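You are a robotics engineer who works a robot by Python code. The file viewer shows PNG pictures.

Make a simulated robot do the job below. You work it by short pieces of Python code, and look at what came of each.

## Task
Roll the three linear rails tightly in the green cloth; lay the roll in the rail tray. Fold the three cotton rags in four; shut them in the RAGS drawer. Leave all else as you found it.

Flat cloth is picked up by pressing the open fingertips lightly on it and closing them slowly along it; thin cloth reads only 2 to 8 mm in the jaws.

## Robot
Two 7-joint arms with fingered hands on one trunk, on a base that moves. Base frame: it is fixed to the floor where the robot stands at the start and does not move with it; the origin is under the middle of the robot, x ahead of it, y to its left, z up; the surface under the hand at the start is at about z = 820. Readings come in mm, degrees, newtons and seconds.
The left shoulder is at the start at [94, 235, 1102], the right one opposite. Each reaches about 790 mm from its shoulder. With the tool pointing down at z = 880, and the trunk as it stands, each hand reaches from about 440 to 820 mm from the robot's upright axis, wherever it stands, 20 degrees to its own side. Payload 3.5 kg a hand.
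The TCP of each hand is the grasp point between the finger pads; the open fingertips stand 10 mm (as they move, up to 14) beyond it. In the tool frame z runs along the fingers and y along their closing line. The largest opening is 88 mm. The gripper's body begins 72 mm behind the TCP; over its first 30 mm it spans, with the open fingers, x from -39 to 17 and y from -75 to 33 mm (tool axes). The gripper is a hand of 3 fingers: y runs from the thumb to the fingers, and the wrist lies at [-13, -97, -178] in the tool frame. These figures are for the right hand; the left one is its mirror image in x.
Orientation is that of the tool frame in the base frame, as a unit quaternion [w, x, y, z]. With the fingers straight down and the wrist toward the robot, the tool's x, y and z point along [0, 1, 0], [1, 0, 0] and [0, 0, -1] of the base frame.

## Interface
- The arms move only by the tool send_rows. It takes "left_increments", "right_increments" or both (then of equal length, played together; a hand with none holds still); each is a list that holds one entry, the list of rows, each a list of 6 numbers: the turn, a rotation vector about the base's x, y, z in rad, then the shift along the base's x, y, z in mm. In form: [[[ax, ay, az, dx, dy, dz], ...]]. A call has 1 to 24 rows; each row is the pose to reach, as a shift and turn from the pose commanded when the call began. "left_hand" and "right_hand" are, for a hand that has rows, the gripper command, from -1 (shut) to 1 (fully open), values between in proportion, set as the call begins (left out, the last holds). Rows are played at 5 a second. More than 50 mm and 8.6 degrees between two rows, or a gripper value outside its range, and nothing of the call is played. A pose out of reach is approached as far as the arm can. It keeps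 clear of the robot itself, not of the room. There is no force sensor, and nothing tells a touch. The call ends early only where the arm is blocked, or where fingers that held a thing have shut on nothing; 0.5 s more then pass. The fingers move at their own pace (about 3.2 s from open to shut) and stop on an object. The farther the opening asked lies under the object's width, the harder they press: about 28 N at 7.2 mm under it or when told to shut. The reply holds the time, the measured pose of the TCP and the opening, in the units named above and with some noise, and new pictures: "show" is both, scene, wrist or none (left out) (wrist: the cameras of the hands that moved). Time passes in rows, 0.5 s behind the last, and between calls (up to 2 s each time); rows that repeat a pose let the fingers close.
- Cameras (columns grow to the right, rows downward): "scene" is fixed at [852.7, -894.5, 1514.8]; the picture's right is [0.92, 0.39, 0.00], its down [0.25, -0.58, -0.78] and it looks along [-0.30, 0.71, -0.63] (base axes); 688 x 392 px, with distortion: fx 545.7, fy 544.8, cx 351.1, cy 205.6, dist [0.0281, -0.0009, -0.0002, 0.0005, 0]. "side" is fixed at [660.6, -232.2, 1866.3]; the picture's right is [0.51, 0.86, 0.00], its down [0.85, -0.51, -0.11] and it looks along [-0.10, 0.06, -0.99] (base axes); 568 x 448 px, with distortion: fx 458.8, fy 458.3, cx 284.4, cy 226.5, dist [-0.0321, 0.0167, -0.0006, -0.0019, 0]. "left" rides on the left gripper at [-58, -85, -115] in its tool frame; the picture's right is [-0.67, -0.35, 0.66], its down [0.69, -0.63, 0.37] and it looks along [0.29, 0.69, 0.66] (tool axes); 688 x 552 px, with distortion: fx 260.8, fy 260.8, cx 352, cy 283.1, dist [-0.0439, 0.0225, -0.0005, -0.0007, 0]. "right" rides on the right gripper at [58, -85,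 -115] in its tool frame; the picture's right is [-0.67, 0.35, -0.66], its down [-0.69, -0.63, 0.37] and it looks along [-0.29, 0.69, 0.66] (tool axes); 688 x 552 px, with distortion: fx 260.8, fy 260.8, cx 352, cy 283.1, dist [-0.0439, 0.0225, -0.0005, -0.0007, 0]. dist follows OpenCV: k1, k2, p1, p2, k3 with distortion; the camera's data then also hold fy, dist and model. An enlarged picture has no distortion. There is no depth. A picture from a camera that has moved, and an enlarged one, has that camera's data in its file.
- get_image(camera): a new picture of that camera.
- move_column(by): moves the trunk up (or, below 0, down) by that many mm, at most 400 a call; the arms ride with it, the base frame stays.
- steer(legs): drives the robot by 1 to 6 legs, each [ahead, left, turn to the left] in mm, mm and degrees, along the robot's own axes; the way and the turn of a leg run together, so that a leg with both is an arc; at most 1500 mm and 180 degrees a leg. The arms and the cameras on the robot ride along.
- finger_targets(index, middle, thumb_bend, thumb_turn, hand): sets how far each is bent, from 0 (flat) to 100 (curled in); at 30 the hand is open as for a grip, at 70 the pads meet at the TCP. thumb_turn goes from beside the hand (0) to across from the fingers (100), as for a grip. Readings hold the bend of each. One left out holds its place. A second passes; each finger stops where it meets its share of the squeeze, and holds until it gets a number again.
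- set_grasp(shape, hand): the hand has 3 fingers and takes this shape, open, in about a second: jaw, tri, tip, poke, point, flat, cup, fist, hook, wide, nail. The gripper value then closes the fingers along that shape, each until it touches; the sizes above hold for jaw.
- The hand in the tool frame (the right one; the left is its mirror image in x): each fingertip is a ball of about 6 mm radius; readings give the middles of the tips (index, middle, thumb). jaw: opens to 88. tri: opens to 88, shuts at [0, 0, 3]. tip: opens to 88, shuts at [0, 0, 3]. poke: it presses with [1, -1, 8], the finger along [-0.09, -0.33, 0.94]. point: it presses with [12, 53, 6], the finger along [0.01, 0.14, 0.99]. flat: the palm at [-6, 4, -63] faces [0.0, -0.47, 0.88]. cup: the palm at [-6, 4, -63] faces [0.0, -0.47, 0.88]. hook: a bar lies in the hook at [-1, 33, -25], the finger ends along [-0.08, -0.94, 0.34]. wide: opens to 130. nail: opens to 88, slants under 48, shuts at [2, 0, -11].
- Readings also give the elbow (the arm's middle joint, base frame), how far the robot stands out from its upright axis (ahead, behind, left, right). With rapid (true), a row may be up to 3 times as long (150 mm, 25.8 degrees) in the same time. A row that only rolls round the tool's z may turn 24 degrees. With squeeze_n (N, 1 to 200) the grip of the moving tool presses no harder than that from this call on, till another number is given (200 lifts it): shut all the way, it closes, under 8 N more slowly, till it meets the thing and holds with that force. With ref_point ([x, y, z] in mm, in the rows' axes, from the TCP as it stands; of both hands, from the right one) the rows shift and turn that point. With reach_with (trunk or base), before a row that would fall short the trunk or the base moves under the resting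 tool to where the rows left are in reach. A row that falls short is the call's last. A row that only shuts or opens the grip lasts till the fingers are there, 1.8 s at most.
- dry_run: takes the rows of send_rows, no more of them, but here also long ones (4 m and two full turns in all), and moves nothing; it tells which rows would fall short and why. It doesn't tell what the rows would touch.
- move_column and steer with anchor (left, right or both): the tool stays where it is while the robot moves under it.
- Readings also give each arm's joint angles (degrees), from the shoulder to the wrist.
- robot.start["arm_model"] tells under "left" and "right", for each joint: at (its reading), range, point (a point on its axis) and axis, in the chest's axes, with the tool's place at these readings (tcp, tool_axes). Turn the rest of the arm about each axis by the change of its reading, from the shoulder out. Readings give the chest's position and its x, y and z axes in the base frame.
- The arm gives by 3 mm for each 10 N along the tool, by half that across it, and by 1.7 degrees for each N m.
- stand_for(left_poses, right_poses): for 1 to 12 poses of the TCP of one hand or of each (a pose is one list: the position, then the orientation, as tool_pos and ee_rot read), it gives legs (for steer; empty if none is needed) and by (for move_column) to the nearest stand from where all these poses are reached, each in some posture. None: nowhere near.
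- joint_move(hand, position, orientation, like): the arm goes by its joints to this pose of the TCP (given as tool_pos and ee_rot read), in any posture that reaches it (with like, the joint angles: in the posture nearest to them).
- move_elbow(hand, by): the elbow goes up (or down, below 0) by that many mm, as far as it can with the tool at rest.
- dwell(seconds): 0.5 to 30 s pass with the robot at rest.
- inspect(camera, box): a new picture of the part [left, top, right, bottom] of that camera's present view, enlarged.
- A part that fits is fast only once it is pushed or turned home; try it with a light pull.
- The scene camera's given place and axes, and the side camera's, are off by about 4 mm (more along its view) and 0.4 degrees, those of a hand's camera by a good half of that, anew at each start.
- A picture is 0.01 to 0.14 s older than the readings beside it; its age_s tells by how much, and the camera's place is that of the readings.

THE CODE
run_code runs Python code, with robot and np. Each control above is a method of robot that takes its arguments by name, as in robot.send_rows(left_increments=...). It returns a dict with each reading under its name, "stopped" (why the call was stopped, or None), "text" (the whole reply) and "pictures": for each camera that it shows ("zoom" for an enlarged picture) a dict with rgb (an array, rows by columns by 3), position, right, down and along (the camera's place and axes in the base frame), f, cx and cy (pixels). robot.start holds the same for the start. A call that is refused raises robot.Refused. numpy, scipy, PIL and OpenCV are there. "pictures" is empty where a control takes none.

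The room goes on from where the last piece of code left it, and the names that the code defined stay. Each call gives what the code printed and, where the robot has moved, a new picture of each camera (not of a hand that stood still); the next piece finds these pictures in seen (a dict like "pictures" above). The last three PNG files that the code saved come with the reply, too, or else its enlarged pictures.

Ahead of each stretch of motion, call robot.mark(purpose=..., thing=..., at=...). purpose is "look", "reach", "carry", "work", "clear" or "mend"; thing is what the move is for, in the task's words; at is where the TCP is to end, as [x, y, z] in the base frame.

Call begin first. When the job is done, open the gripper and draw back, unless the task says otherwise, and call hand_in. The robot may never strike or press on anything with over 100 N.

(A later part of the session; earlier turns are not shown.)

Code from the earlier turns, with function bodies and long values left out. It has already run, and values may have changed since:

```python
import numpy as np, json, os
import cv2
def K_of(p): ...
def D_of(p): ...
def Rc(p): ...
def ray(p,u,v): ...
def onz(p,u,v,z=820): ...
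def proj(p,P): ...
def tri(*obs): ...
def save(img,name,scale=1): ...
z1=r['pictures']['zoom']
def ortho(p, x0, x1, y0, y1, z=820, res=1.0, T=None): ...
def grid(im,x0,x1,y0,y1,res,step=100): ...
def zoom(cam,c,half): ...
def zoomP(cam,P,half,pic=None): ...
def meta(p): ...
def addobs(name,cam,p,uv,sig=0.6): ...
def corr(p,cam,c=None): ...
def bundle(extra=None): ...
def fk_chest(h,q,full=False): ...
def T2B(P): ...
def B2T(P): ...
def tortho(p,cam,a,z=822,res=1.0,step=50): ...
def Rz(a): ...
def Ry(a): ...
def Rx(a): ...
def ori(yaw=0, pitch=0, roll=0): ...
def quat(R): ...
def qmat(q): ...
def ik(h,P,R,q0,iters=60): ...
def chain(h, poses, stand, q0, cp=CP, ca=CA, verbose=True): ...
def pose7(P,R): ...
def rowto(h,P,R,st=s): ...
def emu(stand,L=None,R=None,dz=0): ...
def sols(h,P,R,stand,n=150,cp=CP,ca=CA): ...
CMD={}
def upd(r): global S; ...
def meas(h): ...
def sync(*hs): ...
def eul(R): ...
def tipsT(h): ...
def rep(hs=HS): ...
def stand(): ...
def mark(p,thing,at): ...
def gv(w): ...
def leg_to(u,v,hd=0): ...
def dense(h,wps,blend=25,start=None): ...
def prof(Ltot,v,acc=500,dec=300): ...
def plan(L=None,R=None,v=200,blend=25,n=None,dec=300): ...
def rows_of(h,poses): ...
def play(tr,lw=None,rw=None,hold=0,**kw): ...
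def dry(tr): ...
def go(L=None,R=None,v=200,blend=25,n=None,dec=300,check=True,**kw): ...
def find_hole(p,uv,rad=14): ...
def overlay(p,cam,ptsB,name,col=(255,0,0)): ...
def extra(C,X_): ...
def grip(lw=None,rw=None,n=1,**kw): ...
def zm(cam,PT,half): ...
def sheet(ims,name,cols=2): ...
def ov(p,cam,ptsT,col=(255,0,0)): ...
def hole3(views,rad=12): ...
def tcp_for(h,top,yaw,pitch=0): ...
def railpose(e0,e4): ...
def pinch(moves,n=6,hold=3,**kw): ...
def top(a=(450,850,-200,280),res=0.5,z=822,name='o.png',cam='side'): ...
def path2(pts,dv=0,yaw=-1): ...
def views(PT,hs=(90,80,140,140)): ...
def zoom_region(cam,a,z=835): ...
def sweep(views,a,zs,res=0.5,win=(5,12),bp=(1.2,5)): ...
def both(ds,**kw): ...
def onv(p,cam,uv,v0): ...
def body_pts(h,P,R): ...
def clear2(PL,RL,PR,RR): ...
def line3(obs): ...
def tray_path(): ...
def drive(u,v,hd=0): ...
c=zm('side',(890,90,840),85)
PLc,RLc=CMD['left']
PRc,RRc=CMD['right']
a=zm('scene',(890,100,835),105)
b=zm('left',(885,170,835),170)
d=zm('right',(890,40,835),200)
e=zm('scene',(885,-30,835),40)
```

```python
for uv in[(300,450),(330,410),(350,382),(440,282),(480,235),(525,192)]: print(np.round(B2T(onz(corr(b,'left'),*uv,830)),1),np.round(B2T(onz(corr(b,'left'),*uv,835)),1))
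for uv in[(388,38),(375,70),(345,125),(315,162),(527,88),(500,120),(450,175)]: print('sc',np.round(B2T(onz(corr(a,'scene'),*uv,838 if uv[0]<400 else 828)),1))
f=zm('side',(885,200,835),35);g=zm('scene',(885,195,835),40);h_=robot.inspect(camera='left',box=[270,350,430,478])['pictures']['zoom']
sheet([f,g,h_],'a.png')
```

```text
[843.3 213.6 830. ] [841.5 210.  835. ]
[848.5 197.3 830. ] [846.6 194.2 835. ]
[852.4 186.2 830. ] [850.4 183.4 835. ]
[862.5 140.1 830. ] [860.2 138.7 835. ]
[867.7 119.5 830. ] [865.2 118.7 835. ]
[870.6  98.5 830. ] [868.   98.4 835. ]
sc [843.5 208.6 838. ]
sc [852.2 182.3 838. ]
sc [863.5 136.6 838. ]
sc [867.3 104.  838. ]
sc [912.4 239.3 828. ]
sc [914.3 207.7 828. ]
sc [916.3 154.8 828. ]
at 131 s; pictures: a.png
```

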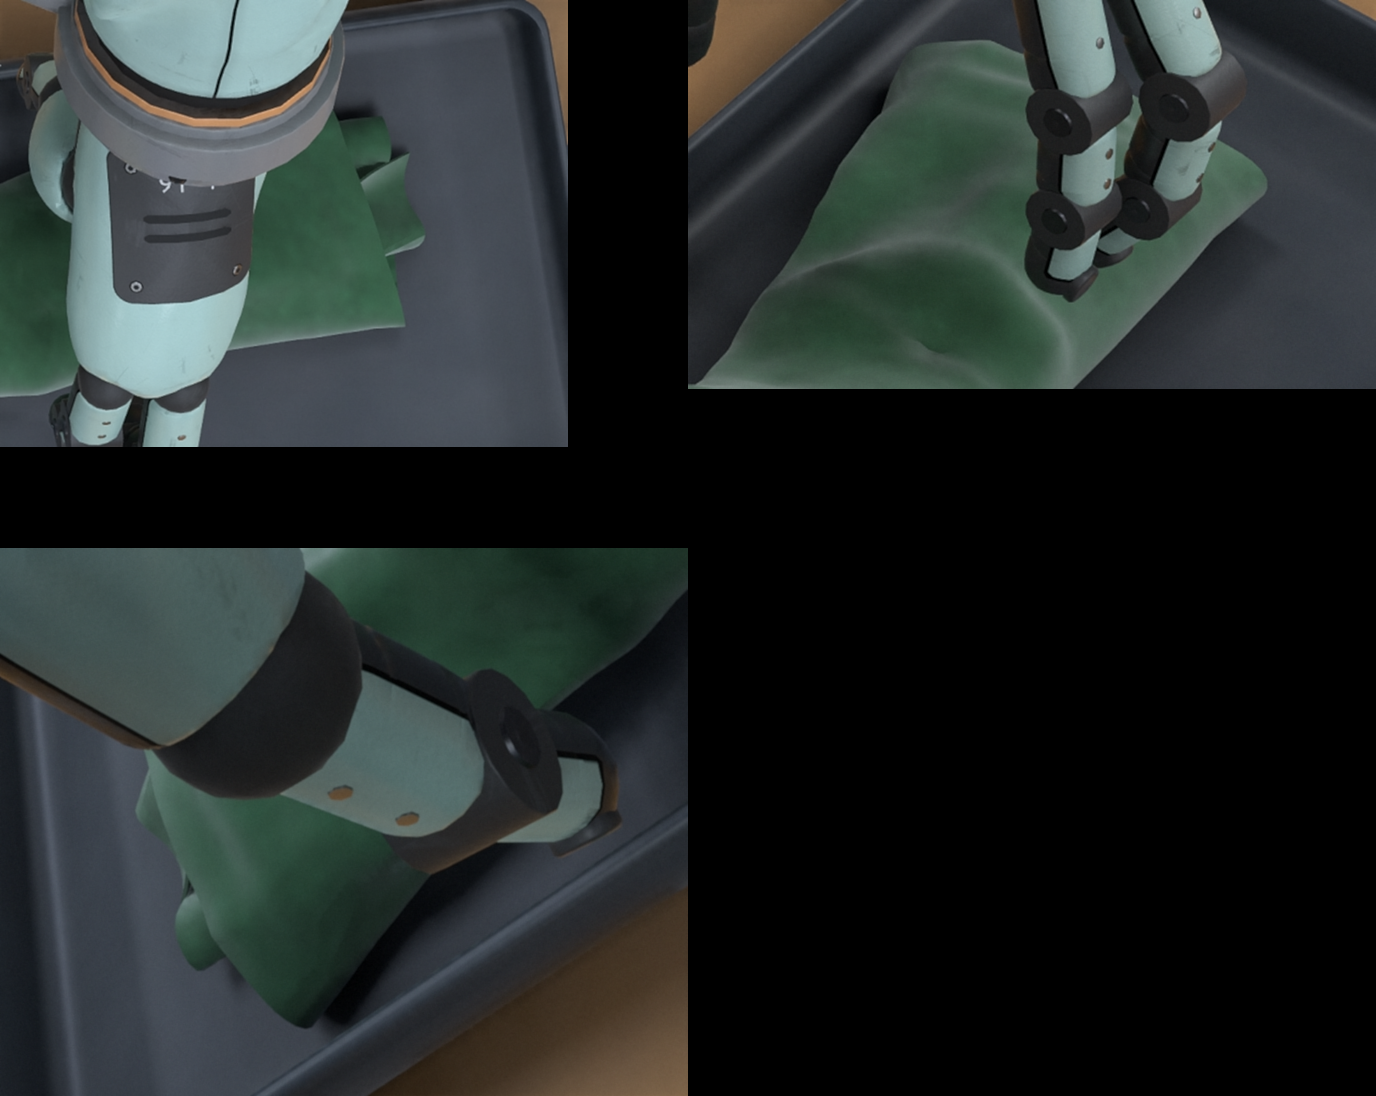

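```python
sync()
mark('work','the roll',(890,190,835.5))
r=go(L=[((888.5,152,868),ori(0,2,0)),((888.5,154,836),ori(0,1,0))],R=[((885,-20,885),ori(0,0,4)),((898,12,864),ori(0,0,8)),((898,16,836.3),ori(0,0,8))],v=110,blend=14,dec=120,lw=66,rw=66)
print(tipsT('left'),tipsT('right'))
r=go(L=[((890,178,835.6),ori(0,0,0)),((889,192,835.6),ori(0,0,0))],R=[((897,16,836.1),ori(0,0,8))],v=40,n=8,lw=38,rw=36,squeeze_n=12)
print(tipsT('left'),tipsT('right'))
a=zm('scene',(890,100,835),105);c=zm('side',(890,90,840),85);b=zm('left',meas('left')[0],200);d=zm('right',meas('right')[0],200)
sheet([a,c,b,d],'a.png')
```

```text
dry(9 rows): every row is in reach
left joints allow a turn about the tool's z of: [90.0, -40.0]
right joints allow a turn about the tool's z of: [60.0, -80.0]
L t=133.3 [887.8 154.6 836. ] ypr [0.3 1.2 0.3] dev [-0.7  0.6  0. ] w 66.8 bend [40.0, 40.0, 39.0, 99.0] q [ 69  31 -43  79  61 -94  77]
R t=133.3 [898.2  16.2 836.8] ypr [-0.   0.   7.9] dev [0.2 0.2 0.5] w 66.5 bend [40.0, 40.0, 39.0, 99.0] q [ 72  23 -43  71  57 -85  78]
[[927.311 150.796 832.248]
 [926.941 164.696 831.916]
 [848.81  154.337 833.821]] [[936.932  20.947 834.71 ]
 [936.725   6.767 832.855]
 [858.529  16.24  833.988]]
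dry(8 rows): every row is in reach
left joints allow a turn about the tool's z of: [90.0, -80.0]
right joints allow a turn about the tool's z of: [60.0, -80.0]
L t=135.9 [888.5 192.3 835.5] ypr [0.3 0.4 0.5] dev [-0.5  0.3 -0.1] w 30.1 bend [57.0, 57.0, 56.0, 100.0] q [ 67  36 -42  82  61 -91  75]
R t=135.9 [897.4  16.2 836.4] ypr [-0.  -0.1  7.9] dev [0.4 0.2 0.3] w 26.6 bend [57.0, 60.0, 56.0, 100.0] q [ 72  23 -44  71  57 -86  78]
[[910.139 187.508 832.425]
 [908.475 201.701 832.461]
 [866.218 193.202 833.345]] [[916.988  22.311 833.054]
 [914.378   6.757 833.114]
 [874.784  17.716 833.526]]
at 136 s; pictures: scene, right, left, side, a.png
```

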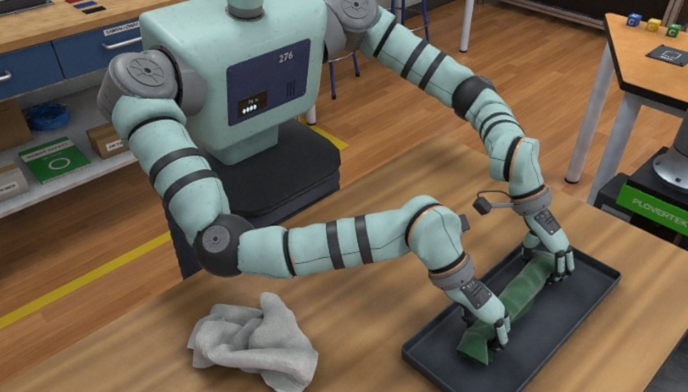

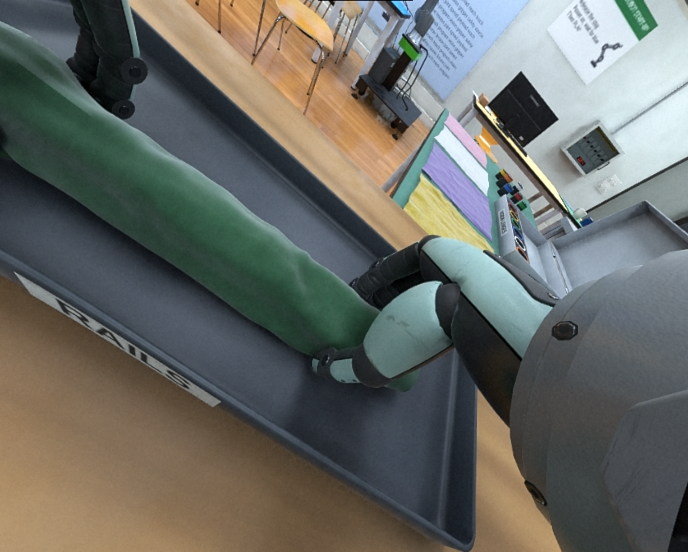

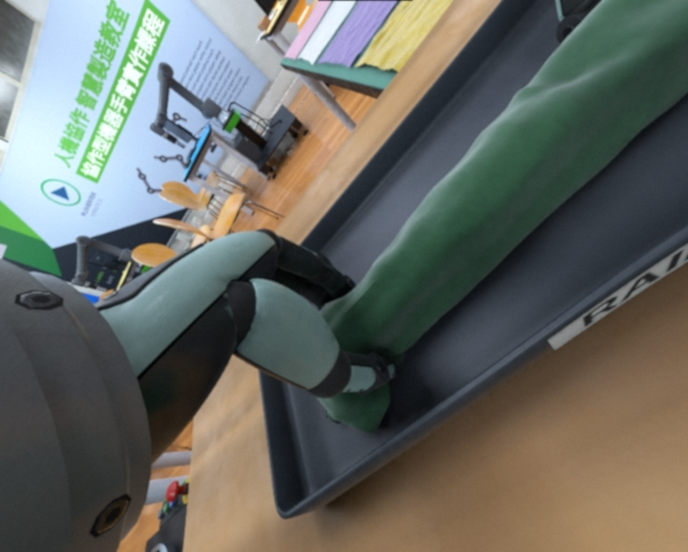

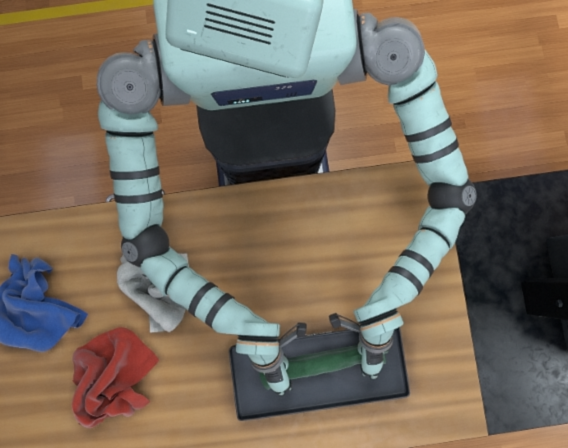

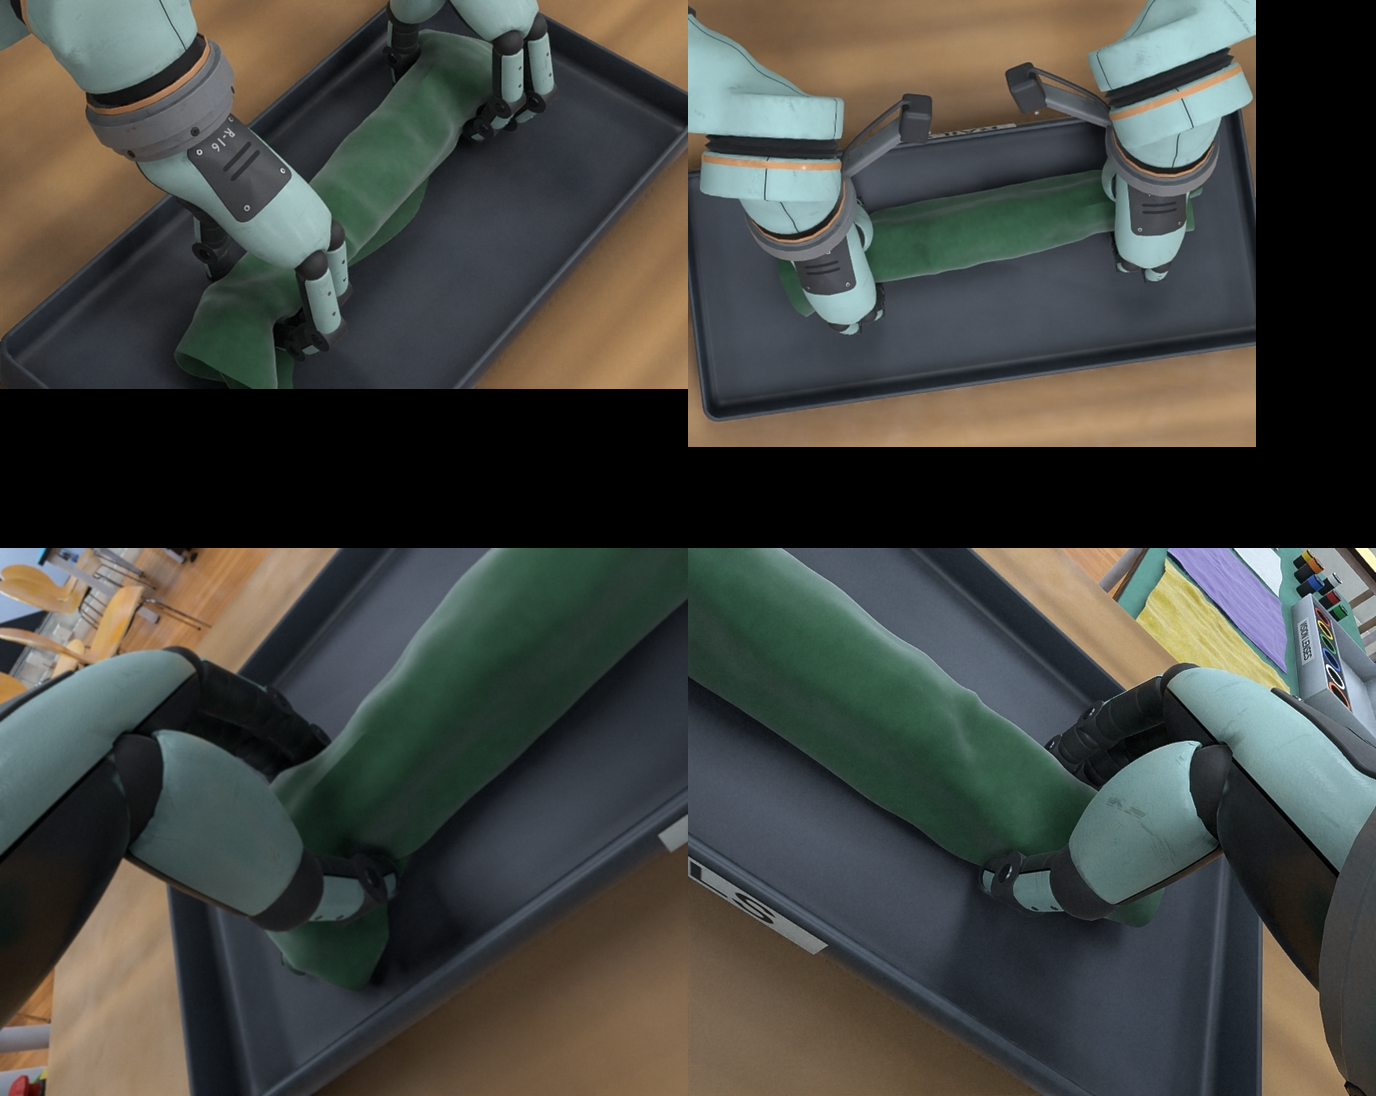

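```python
mark('clear','the roll',(800,200,920))
r=grip(lw=54,rw=54,squeeze_n=200)
r=go(L=[((888,192,872),ori(0)),((800,215,925),ori(0))],R=[((897,11,872),ori(0,0,8)),((800,-90,925),ori(0))],v=160,blend=18)
im=top((820,1000,-110,290),res=0.35,z=838,name='o.png')
a=zm('scene',(890,100,835),105);b=zm('left',(885,130,835),170);d=zm('right',(890,40,835),170);e=zm('scene',(895,-30,835),40)
sheet([a,e,b,d],'a.png')
```

```text
left joints allow a turn about the tool's z of: [90.0, -80.0]
right joints allow a turn about the tool's z of: [60.0, -80.0]
L t=136.9 [888.5 192.5 835.2] ypr [0.3 0.4 0.5] dev [-0.5  0.5 -0.4] w 54.2 bend [46.0, 45.0, 45.0, 99.0] q [ 66  36 -42  82  61 -91  75]
R t=136.9 [897.3  16.6 836.6] ypr [-0.  -0.1  7.9] dev [0.3 0.6 0.5] w 54.2 bend [45.0, 45.0, 46.0, 99.0] q [ 72  23 -44  72  57 -86  78]
dry(8 rows): every row is in reach
left joints allow a turn about the tool's z of: [130.0, -50.0]
right joints allow a turn about the tool's z of: [50.0, -140.0]
L t=139.9 [799.5 214.4 924.1] ypr [0.3 0.4 0.5] dev [-0.5 -0.6 -0.9] w 54.9 bend [46.0, 45.0, 45.0, 99.0] q [  66   50  -37  110   82 -115   95]
R t=139.9 [801.1 -89.7 924.6] ypr [-0.1 -0.1  0.1] dev [ 1.1  0.3 -0.4] w 54.2 bend [45.0, 45.0, 45.0, 99.0] q [  67   45  -38  109   80 -116   96]
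at 140 s; pictures: scene, right, left, side, o.png, a.png
```

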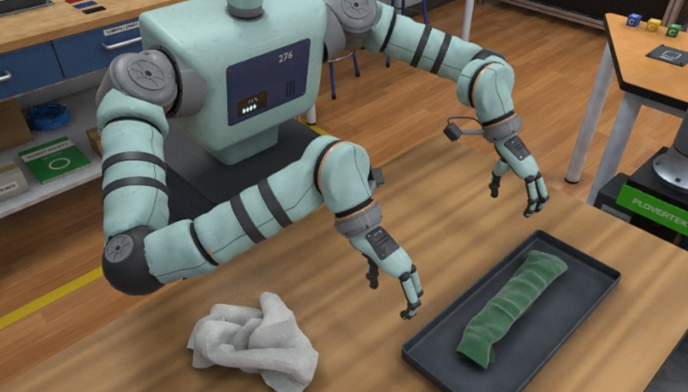

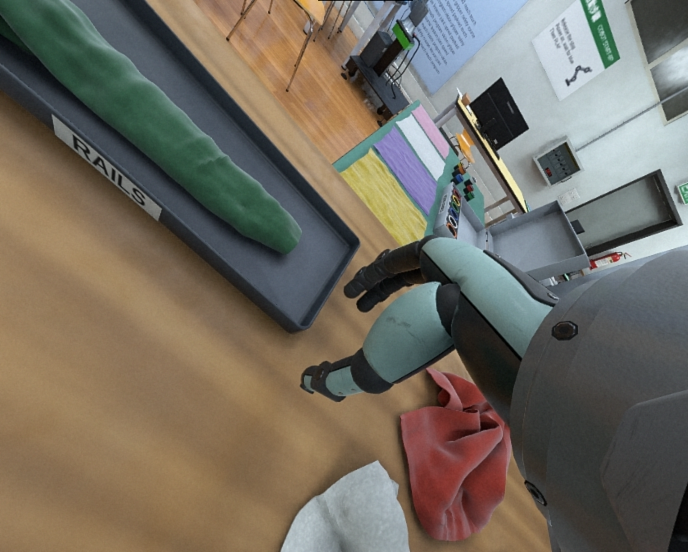

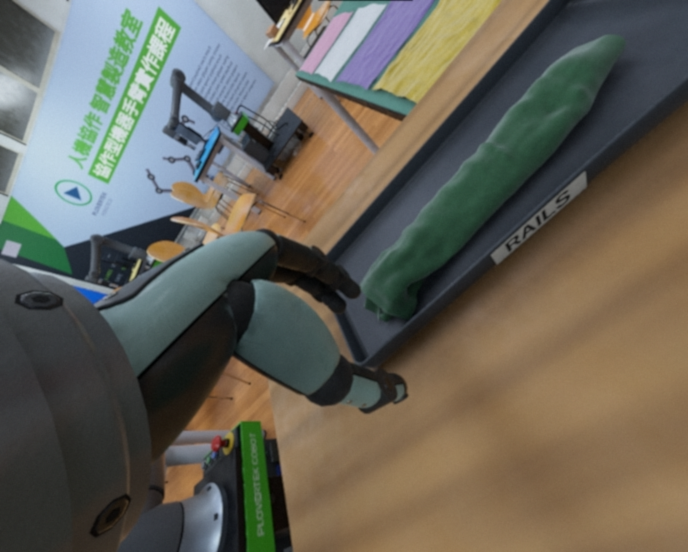

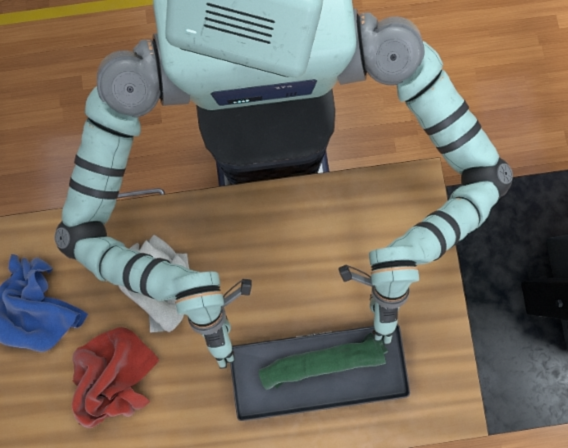

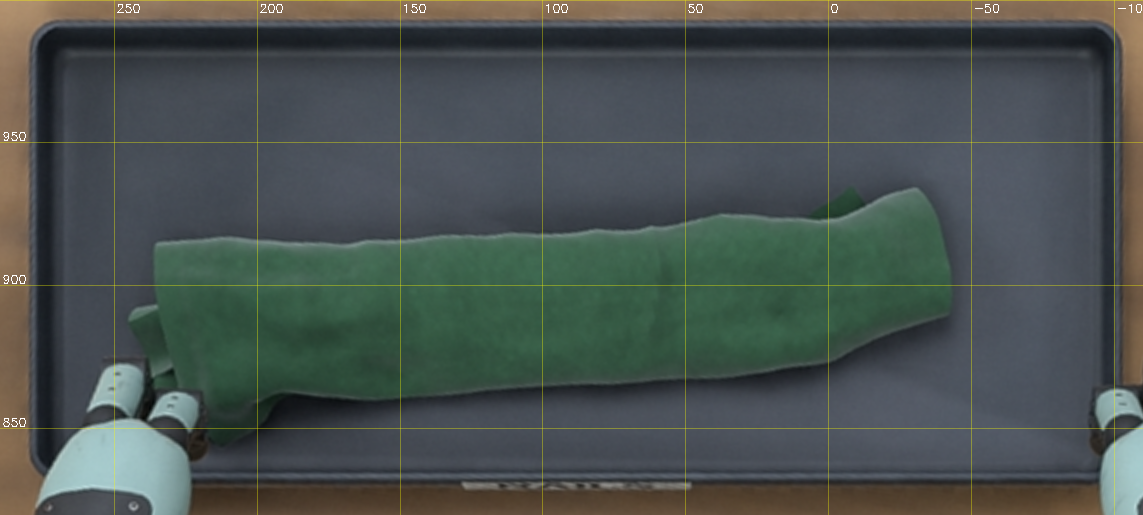

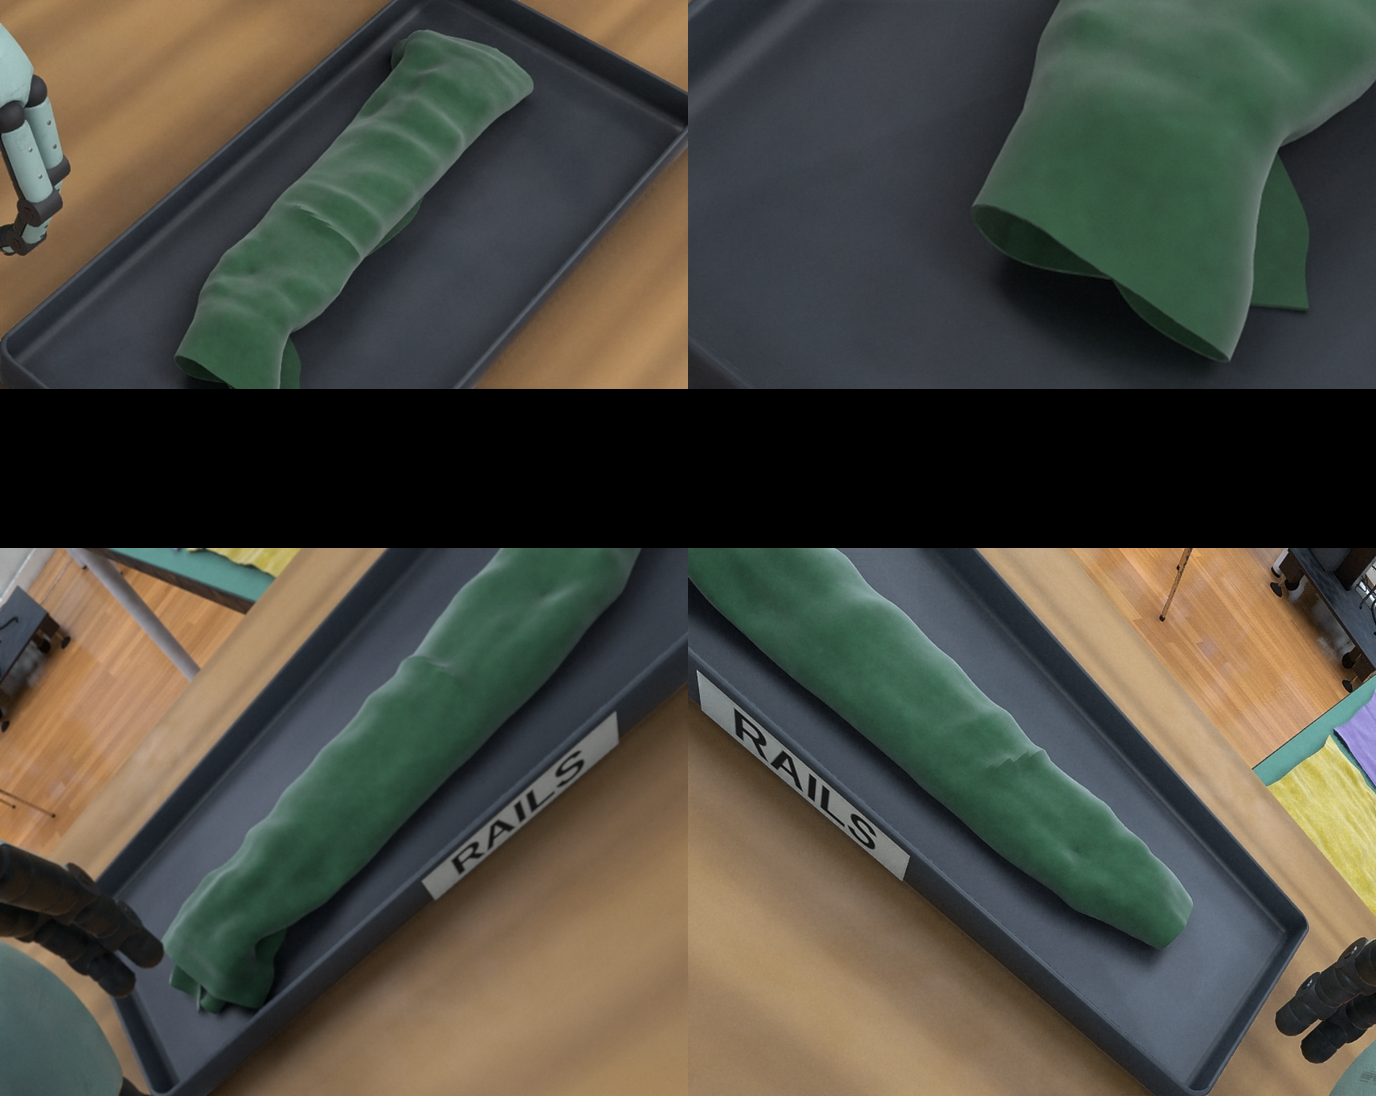

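```python
f=zm('side',(880,225,838),24);h_=robot.inspect(camera='left',box=[335,235,450,327])['pictures']['zoom'];g=zm('scene',(885,205,838),40);e=zm('scene',(905,90,832),45)
sheet([f,h_,g,e],'a.png')
a_=(850,940,30,170)
v1=zoom_region('side',a_);v2=zoom_region('scene',a_)
zs=np.arange(820,868,0.5)
Hm,Cm,vol=sweep([(v1,'side'),(v2,'scene')],a_,zs,win=(3,12))
outs=[]
for c0,c1 in[(10,90),(100,180),(190,270)]:
    pr=vol[:,:,c0:c1].mean(2)[::-1,::-1]
    im=cv2.applyColorMap(np.clip(pr*400,0,255).astype(np.uint8),cv2.COLORMAP_JET)[:,:,::-1]
    im=cv2.resize(im,None,fx=3,fy=3,interpolation=cv2.INTER_NEAREST).copy()
    for u in range(860,940,10): cv2.putText(im,str(u),(int((u-850)*6)-12,12),0,0.4,(255,255,255),1)
    for z in range(820,868,10): cv2.putText(im,str(z),(0,int((867.5-z)*6)+4),0,0.4,(255,255,255),1)
    outs.append(im)
sheet(outs,'b.png')
```

```text
at 140 s; pictures: a.png, b.png
```

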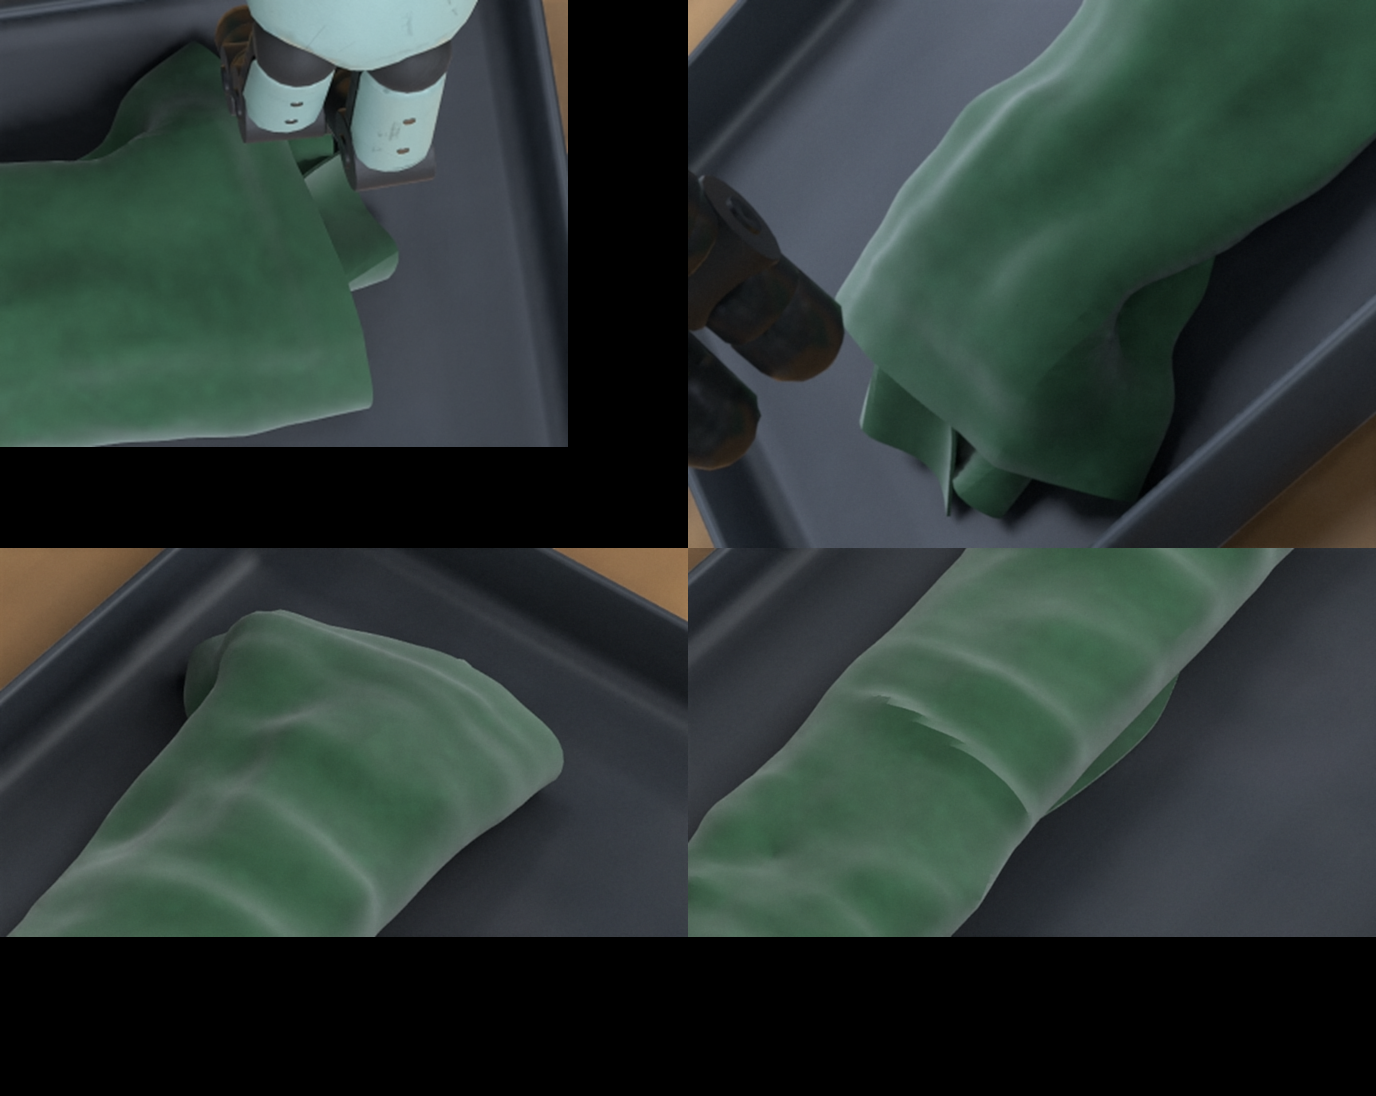

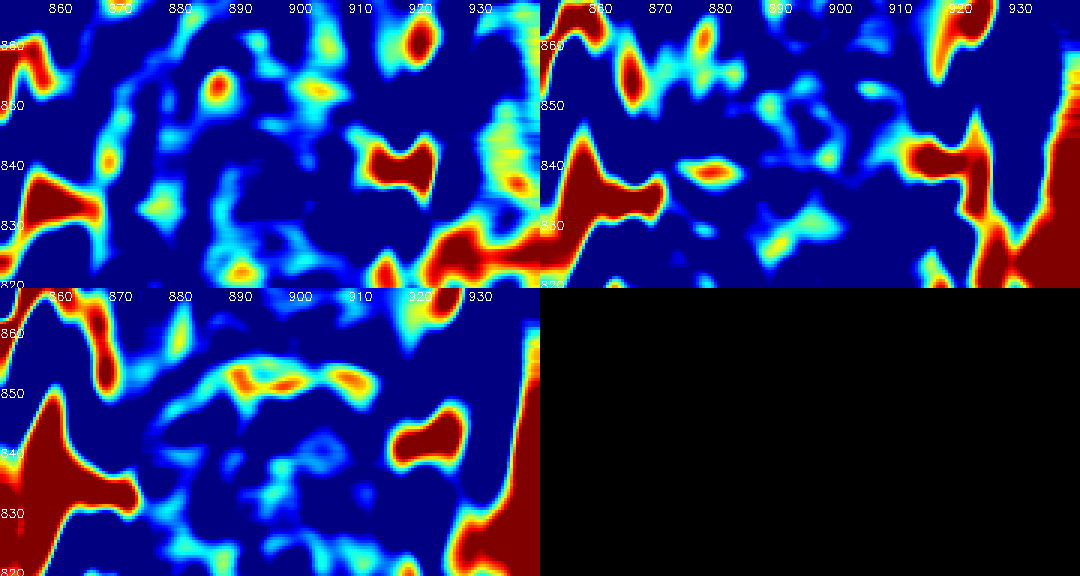

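```python
mark('work','loose corner of the roll',(892,213,835))
r=go(L=[((886,212,875),ori(0,1)),((887,212,835.6),ori(0,-0.5))],v=130,blend=20,dec=120,lw=64)
print(tipsT('left'))
r=go(L=[((895,213,835.4),ori(0,-1))],n=9,lw=14)
print(tipsT('left'))
a=zm('scene',(890,190,835),50);b=zm('left',meas('left')[0],140)
sheet([a,b],'a.png')
```

```text
dry(9 rows): every row is in reach
left joints allow a turn about the tool's z of: [90.0, -90.0]
L t=142.2 [886.5 211.4 834.6] ypr [-0.1 -0.6  0.3] dev [-0.5 -0.6 -1. ] w 64.8 bend [41.0, 41.0, 40.0, 99.0] q [ 64  39 -40  84  61 -90  72]
[[924.654 207.591 831.182]
 [924.262 219.489 831.638]
 [848.452 211.665 831.4  ]]
dry(9 rows): every row is in reach
left joints allow a turn about the tool's z of: [90.0, -90.0]
L t=145.5 [894.1 212.2 835.4] ypr [-0.1 -0.5  0.4] dev [-0.9 -0.8  0. ] w 4.9 bend [69.0, 70.0, 64.0, 100.0] q [ 65  38 -40  82  61 -89  71]
[[898.134 207.753 831.108]
 [899.134 221.543 832.701]
 [882.722 212.558 832.901]]
at 146 s; pictures: scene, left, side, a.png
```

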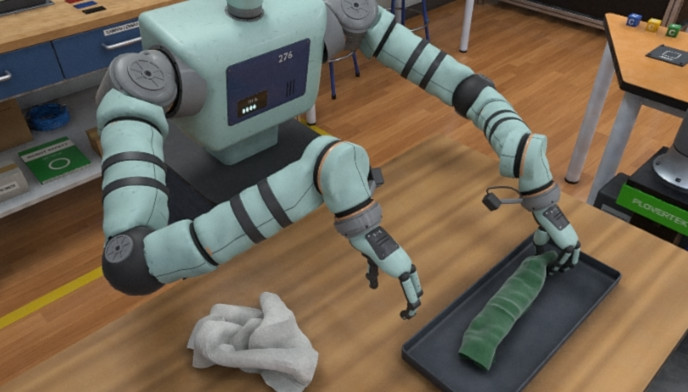

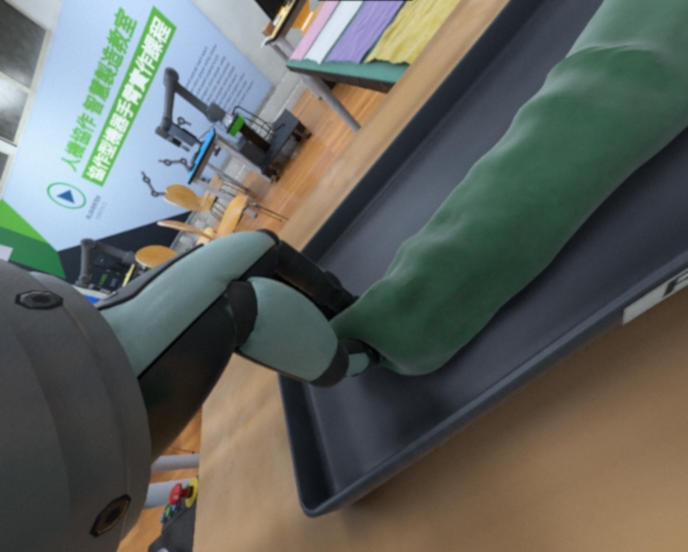

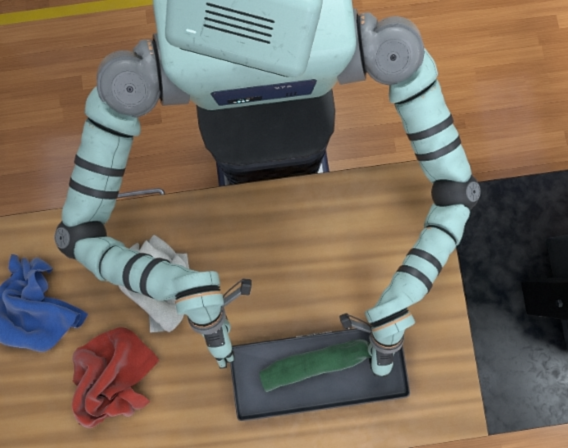

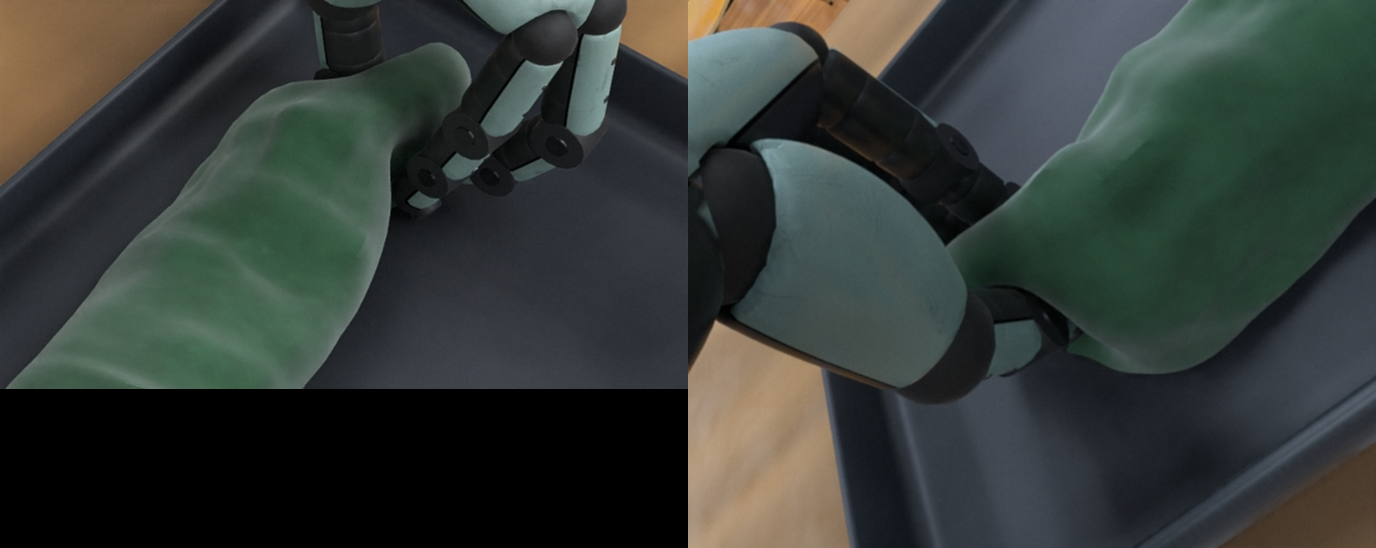

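```python
mark('clear','the roll',(780,240,930))
r=go(L=[((895,218,838.5),ori(0,-1))],n=4,lw=44)
r=go(L=[((894,236,866),ori(0,0)),((780,240,930),ori(0))],v=150,blend=18)
im=top((820,1000,-110,290),res=0.35,z=838,name='o.png')
a=zm('scene',(890,100,835),105);b=zm('left',(885,180,835),110)
sheet([a,b],'a.png')
```

```text
dry(4 rows): every row is in reach
left joints allow a turn about the tool's z of: [90.0, -90.0]
L t=147.4 [894.2 217.1 838.3] ypr [-0.2 -0.6  0.3] dev [-0.8 -0.9 -0.2] w 43.8 bend [50.0, 50.0, 50.0, 100.0] q [ 65  39 -40  82  61 -89  71]
dry(8 rows): every row is in reach
left joints allow a turn about the tool's z of: [130.0, -50.0]
L t=149.4 [779.4 240.2 928.9] ypr [-0.1  0.1  0.3] dev [-0.6  0.2 -1.1] w 43.8 bend [50.0, 50.0, 50.0, 100.0] q [  62   56  -35  116   84 -114   94]
at 149 s; pictures: scene, left, side, o.png, a.png
```

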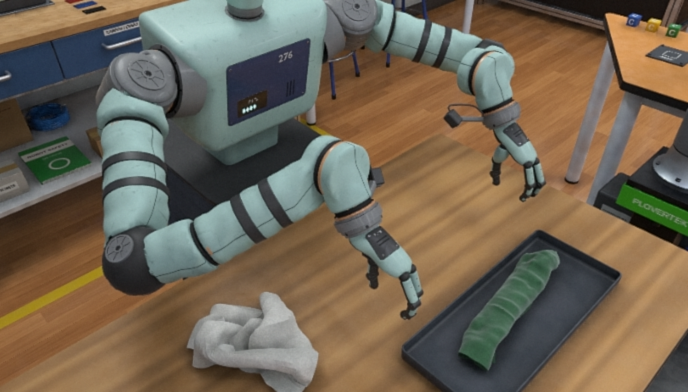

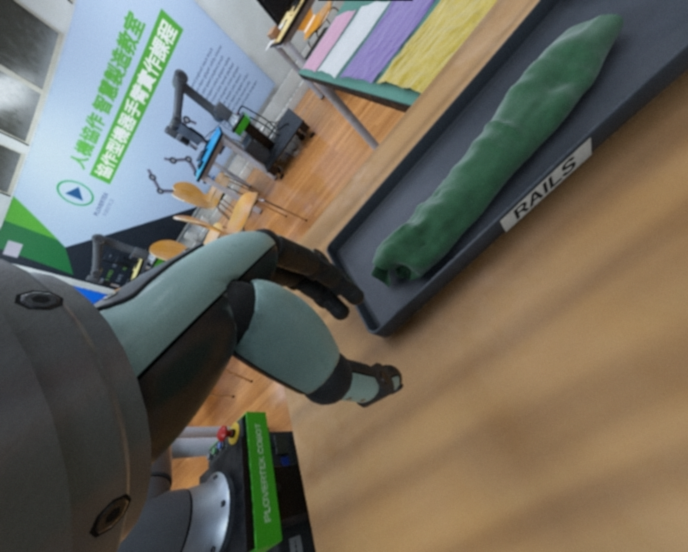

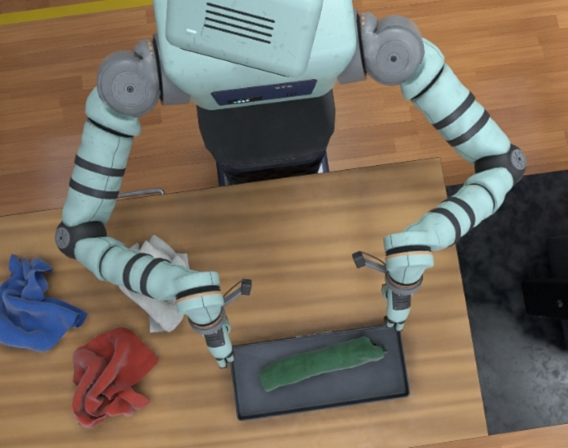

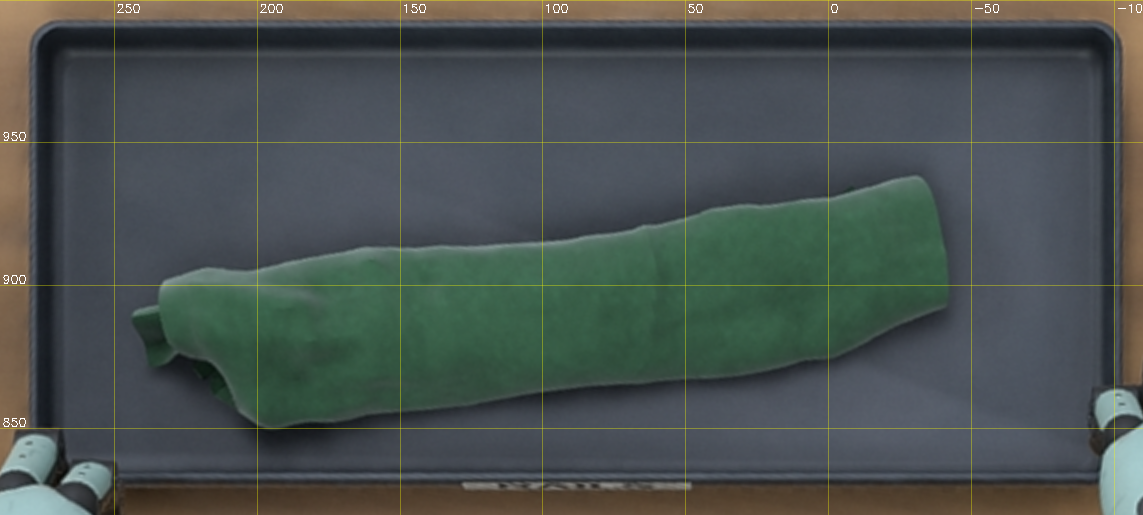

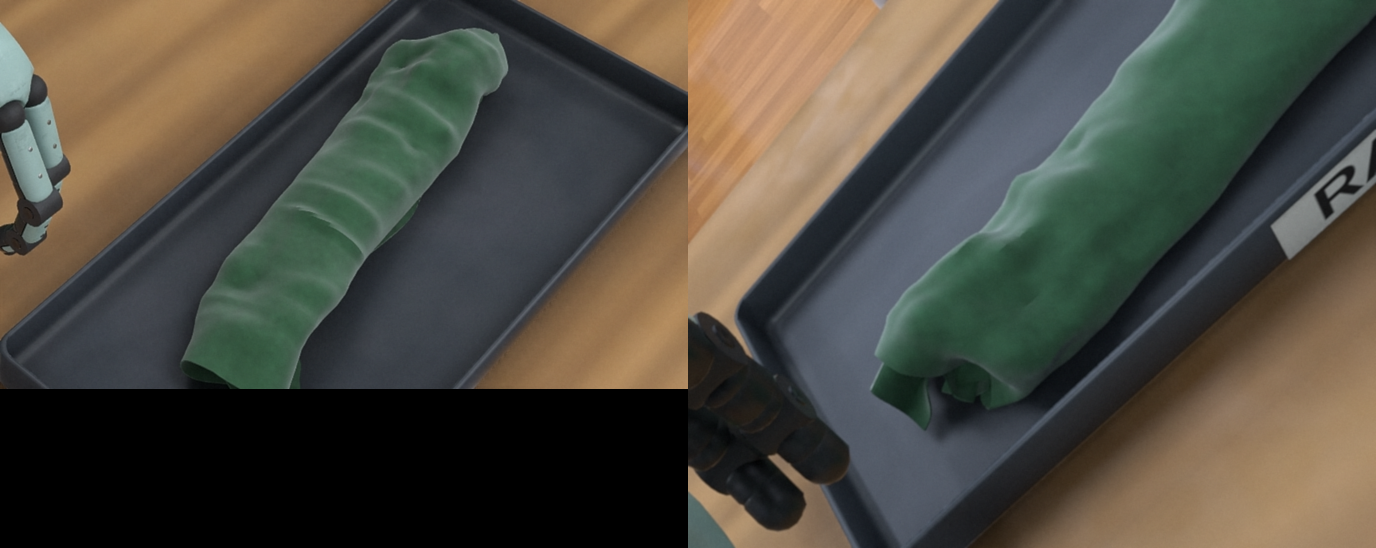

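```python
g1=zm('scene',(670,-250,840),80);r1=zm('side',(865,-360,840),62);b1=zm('side',(670,-520,840),62);r2=zm('right',(865,-360,840),100)
sheet([g1,r1,b1,r2],'a.png')
save(tortho(z1,'side',(500,1000,-650,-120),z=835,res=0.5),'o.png')
```

```text
at 149 s; pictures: a.png, o.png
```

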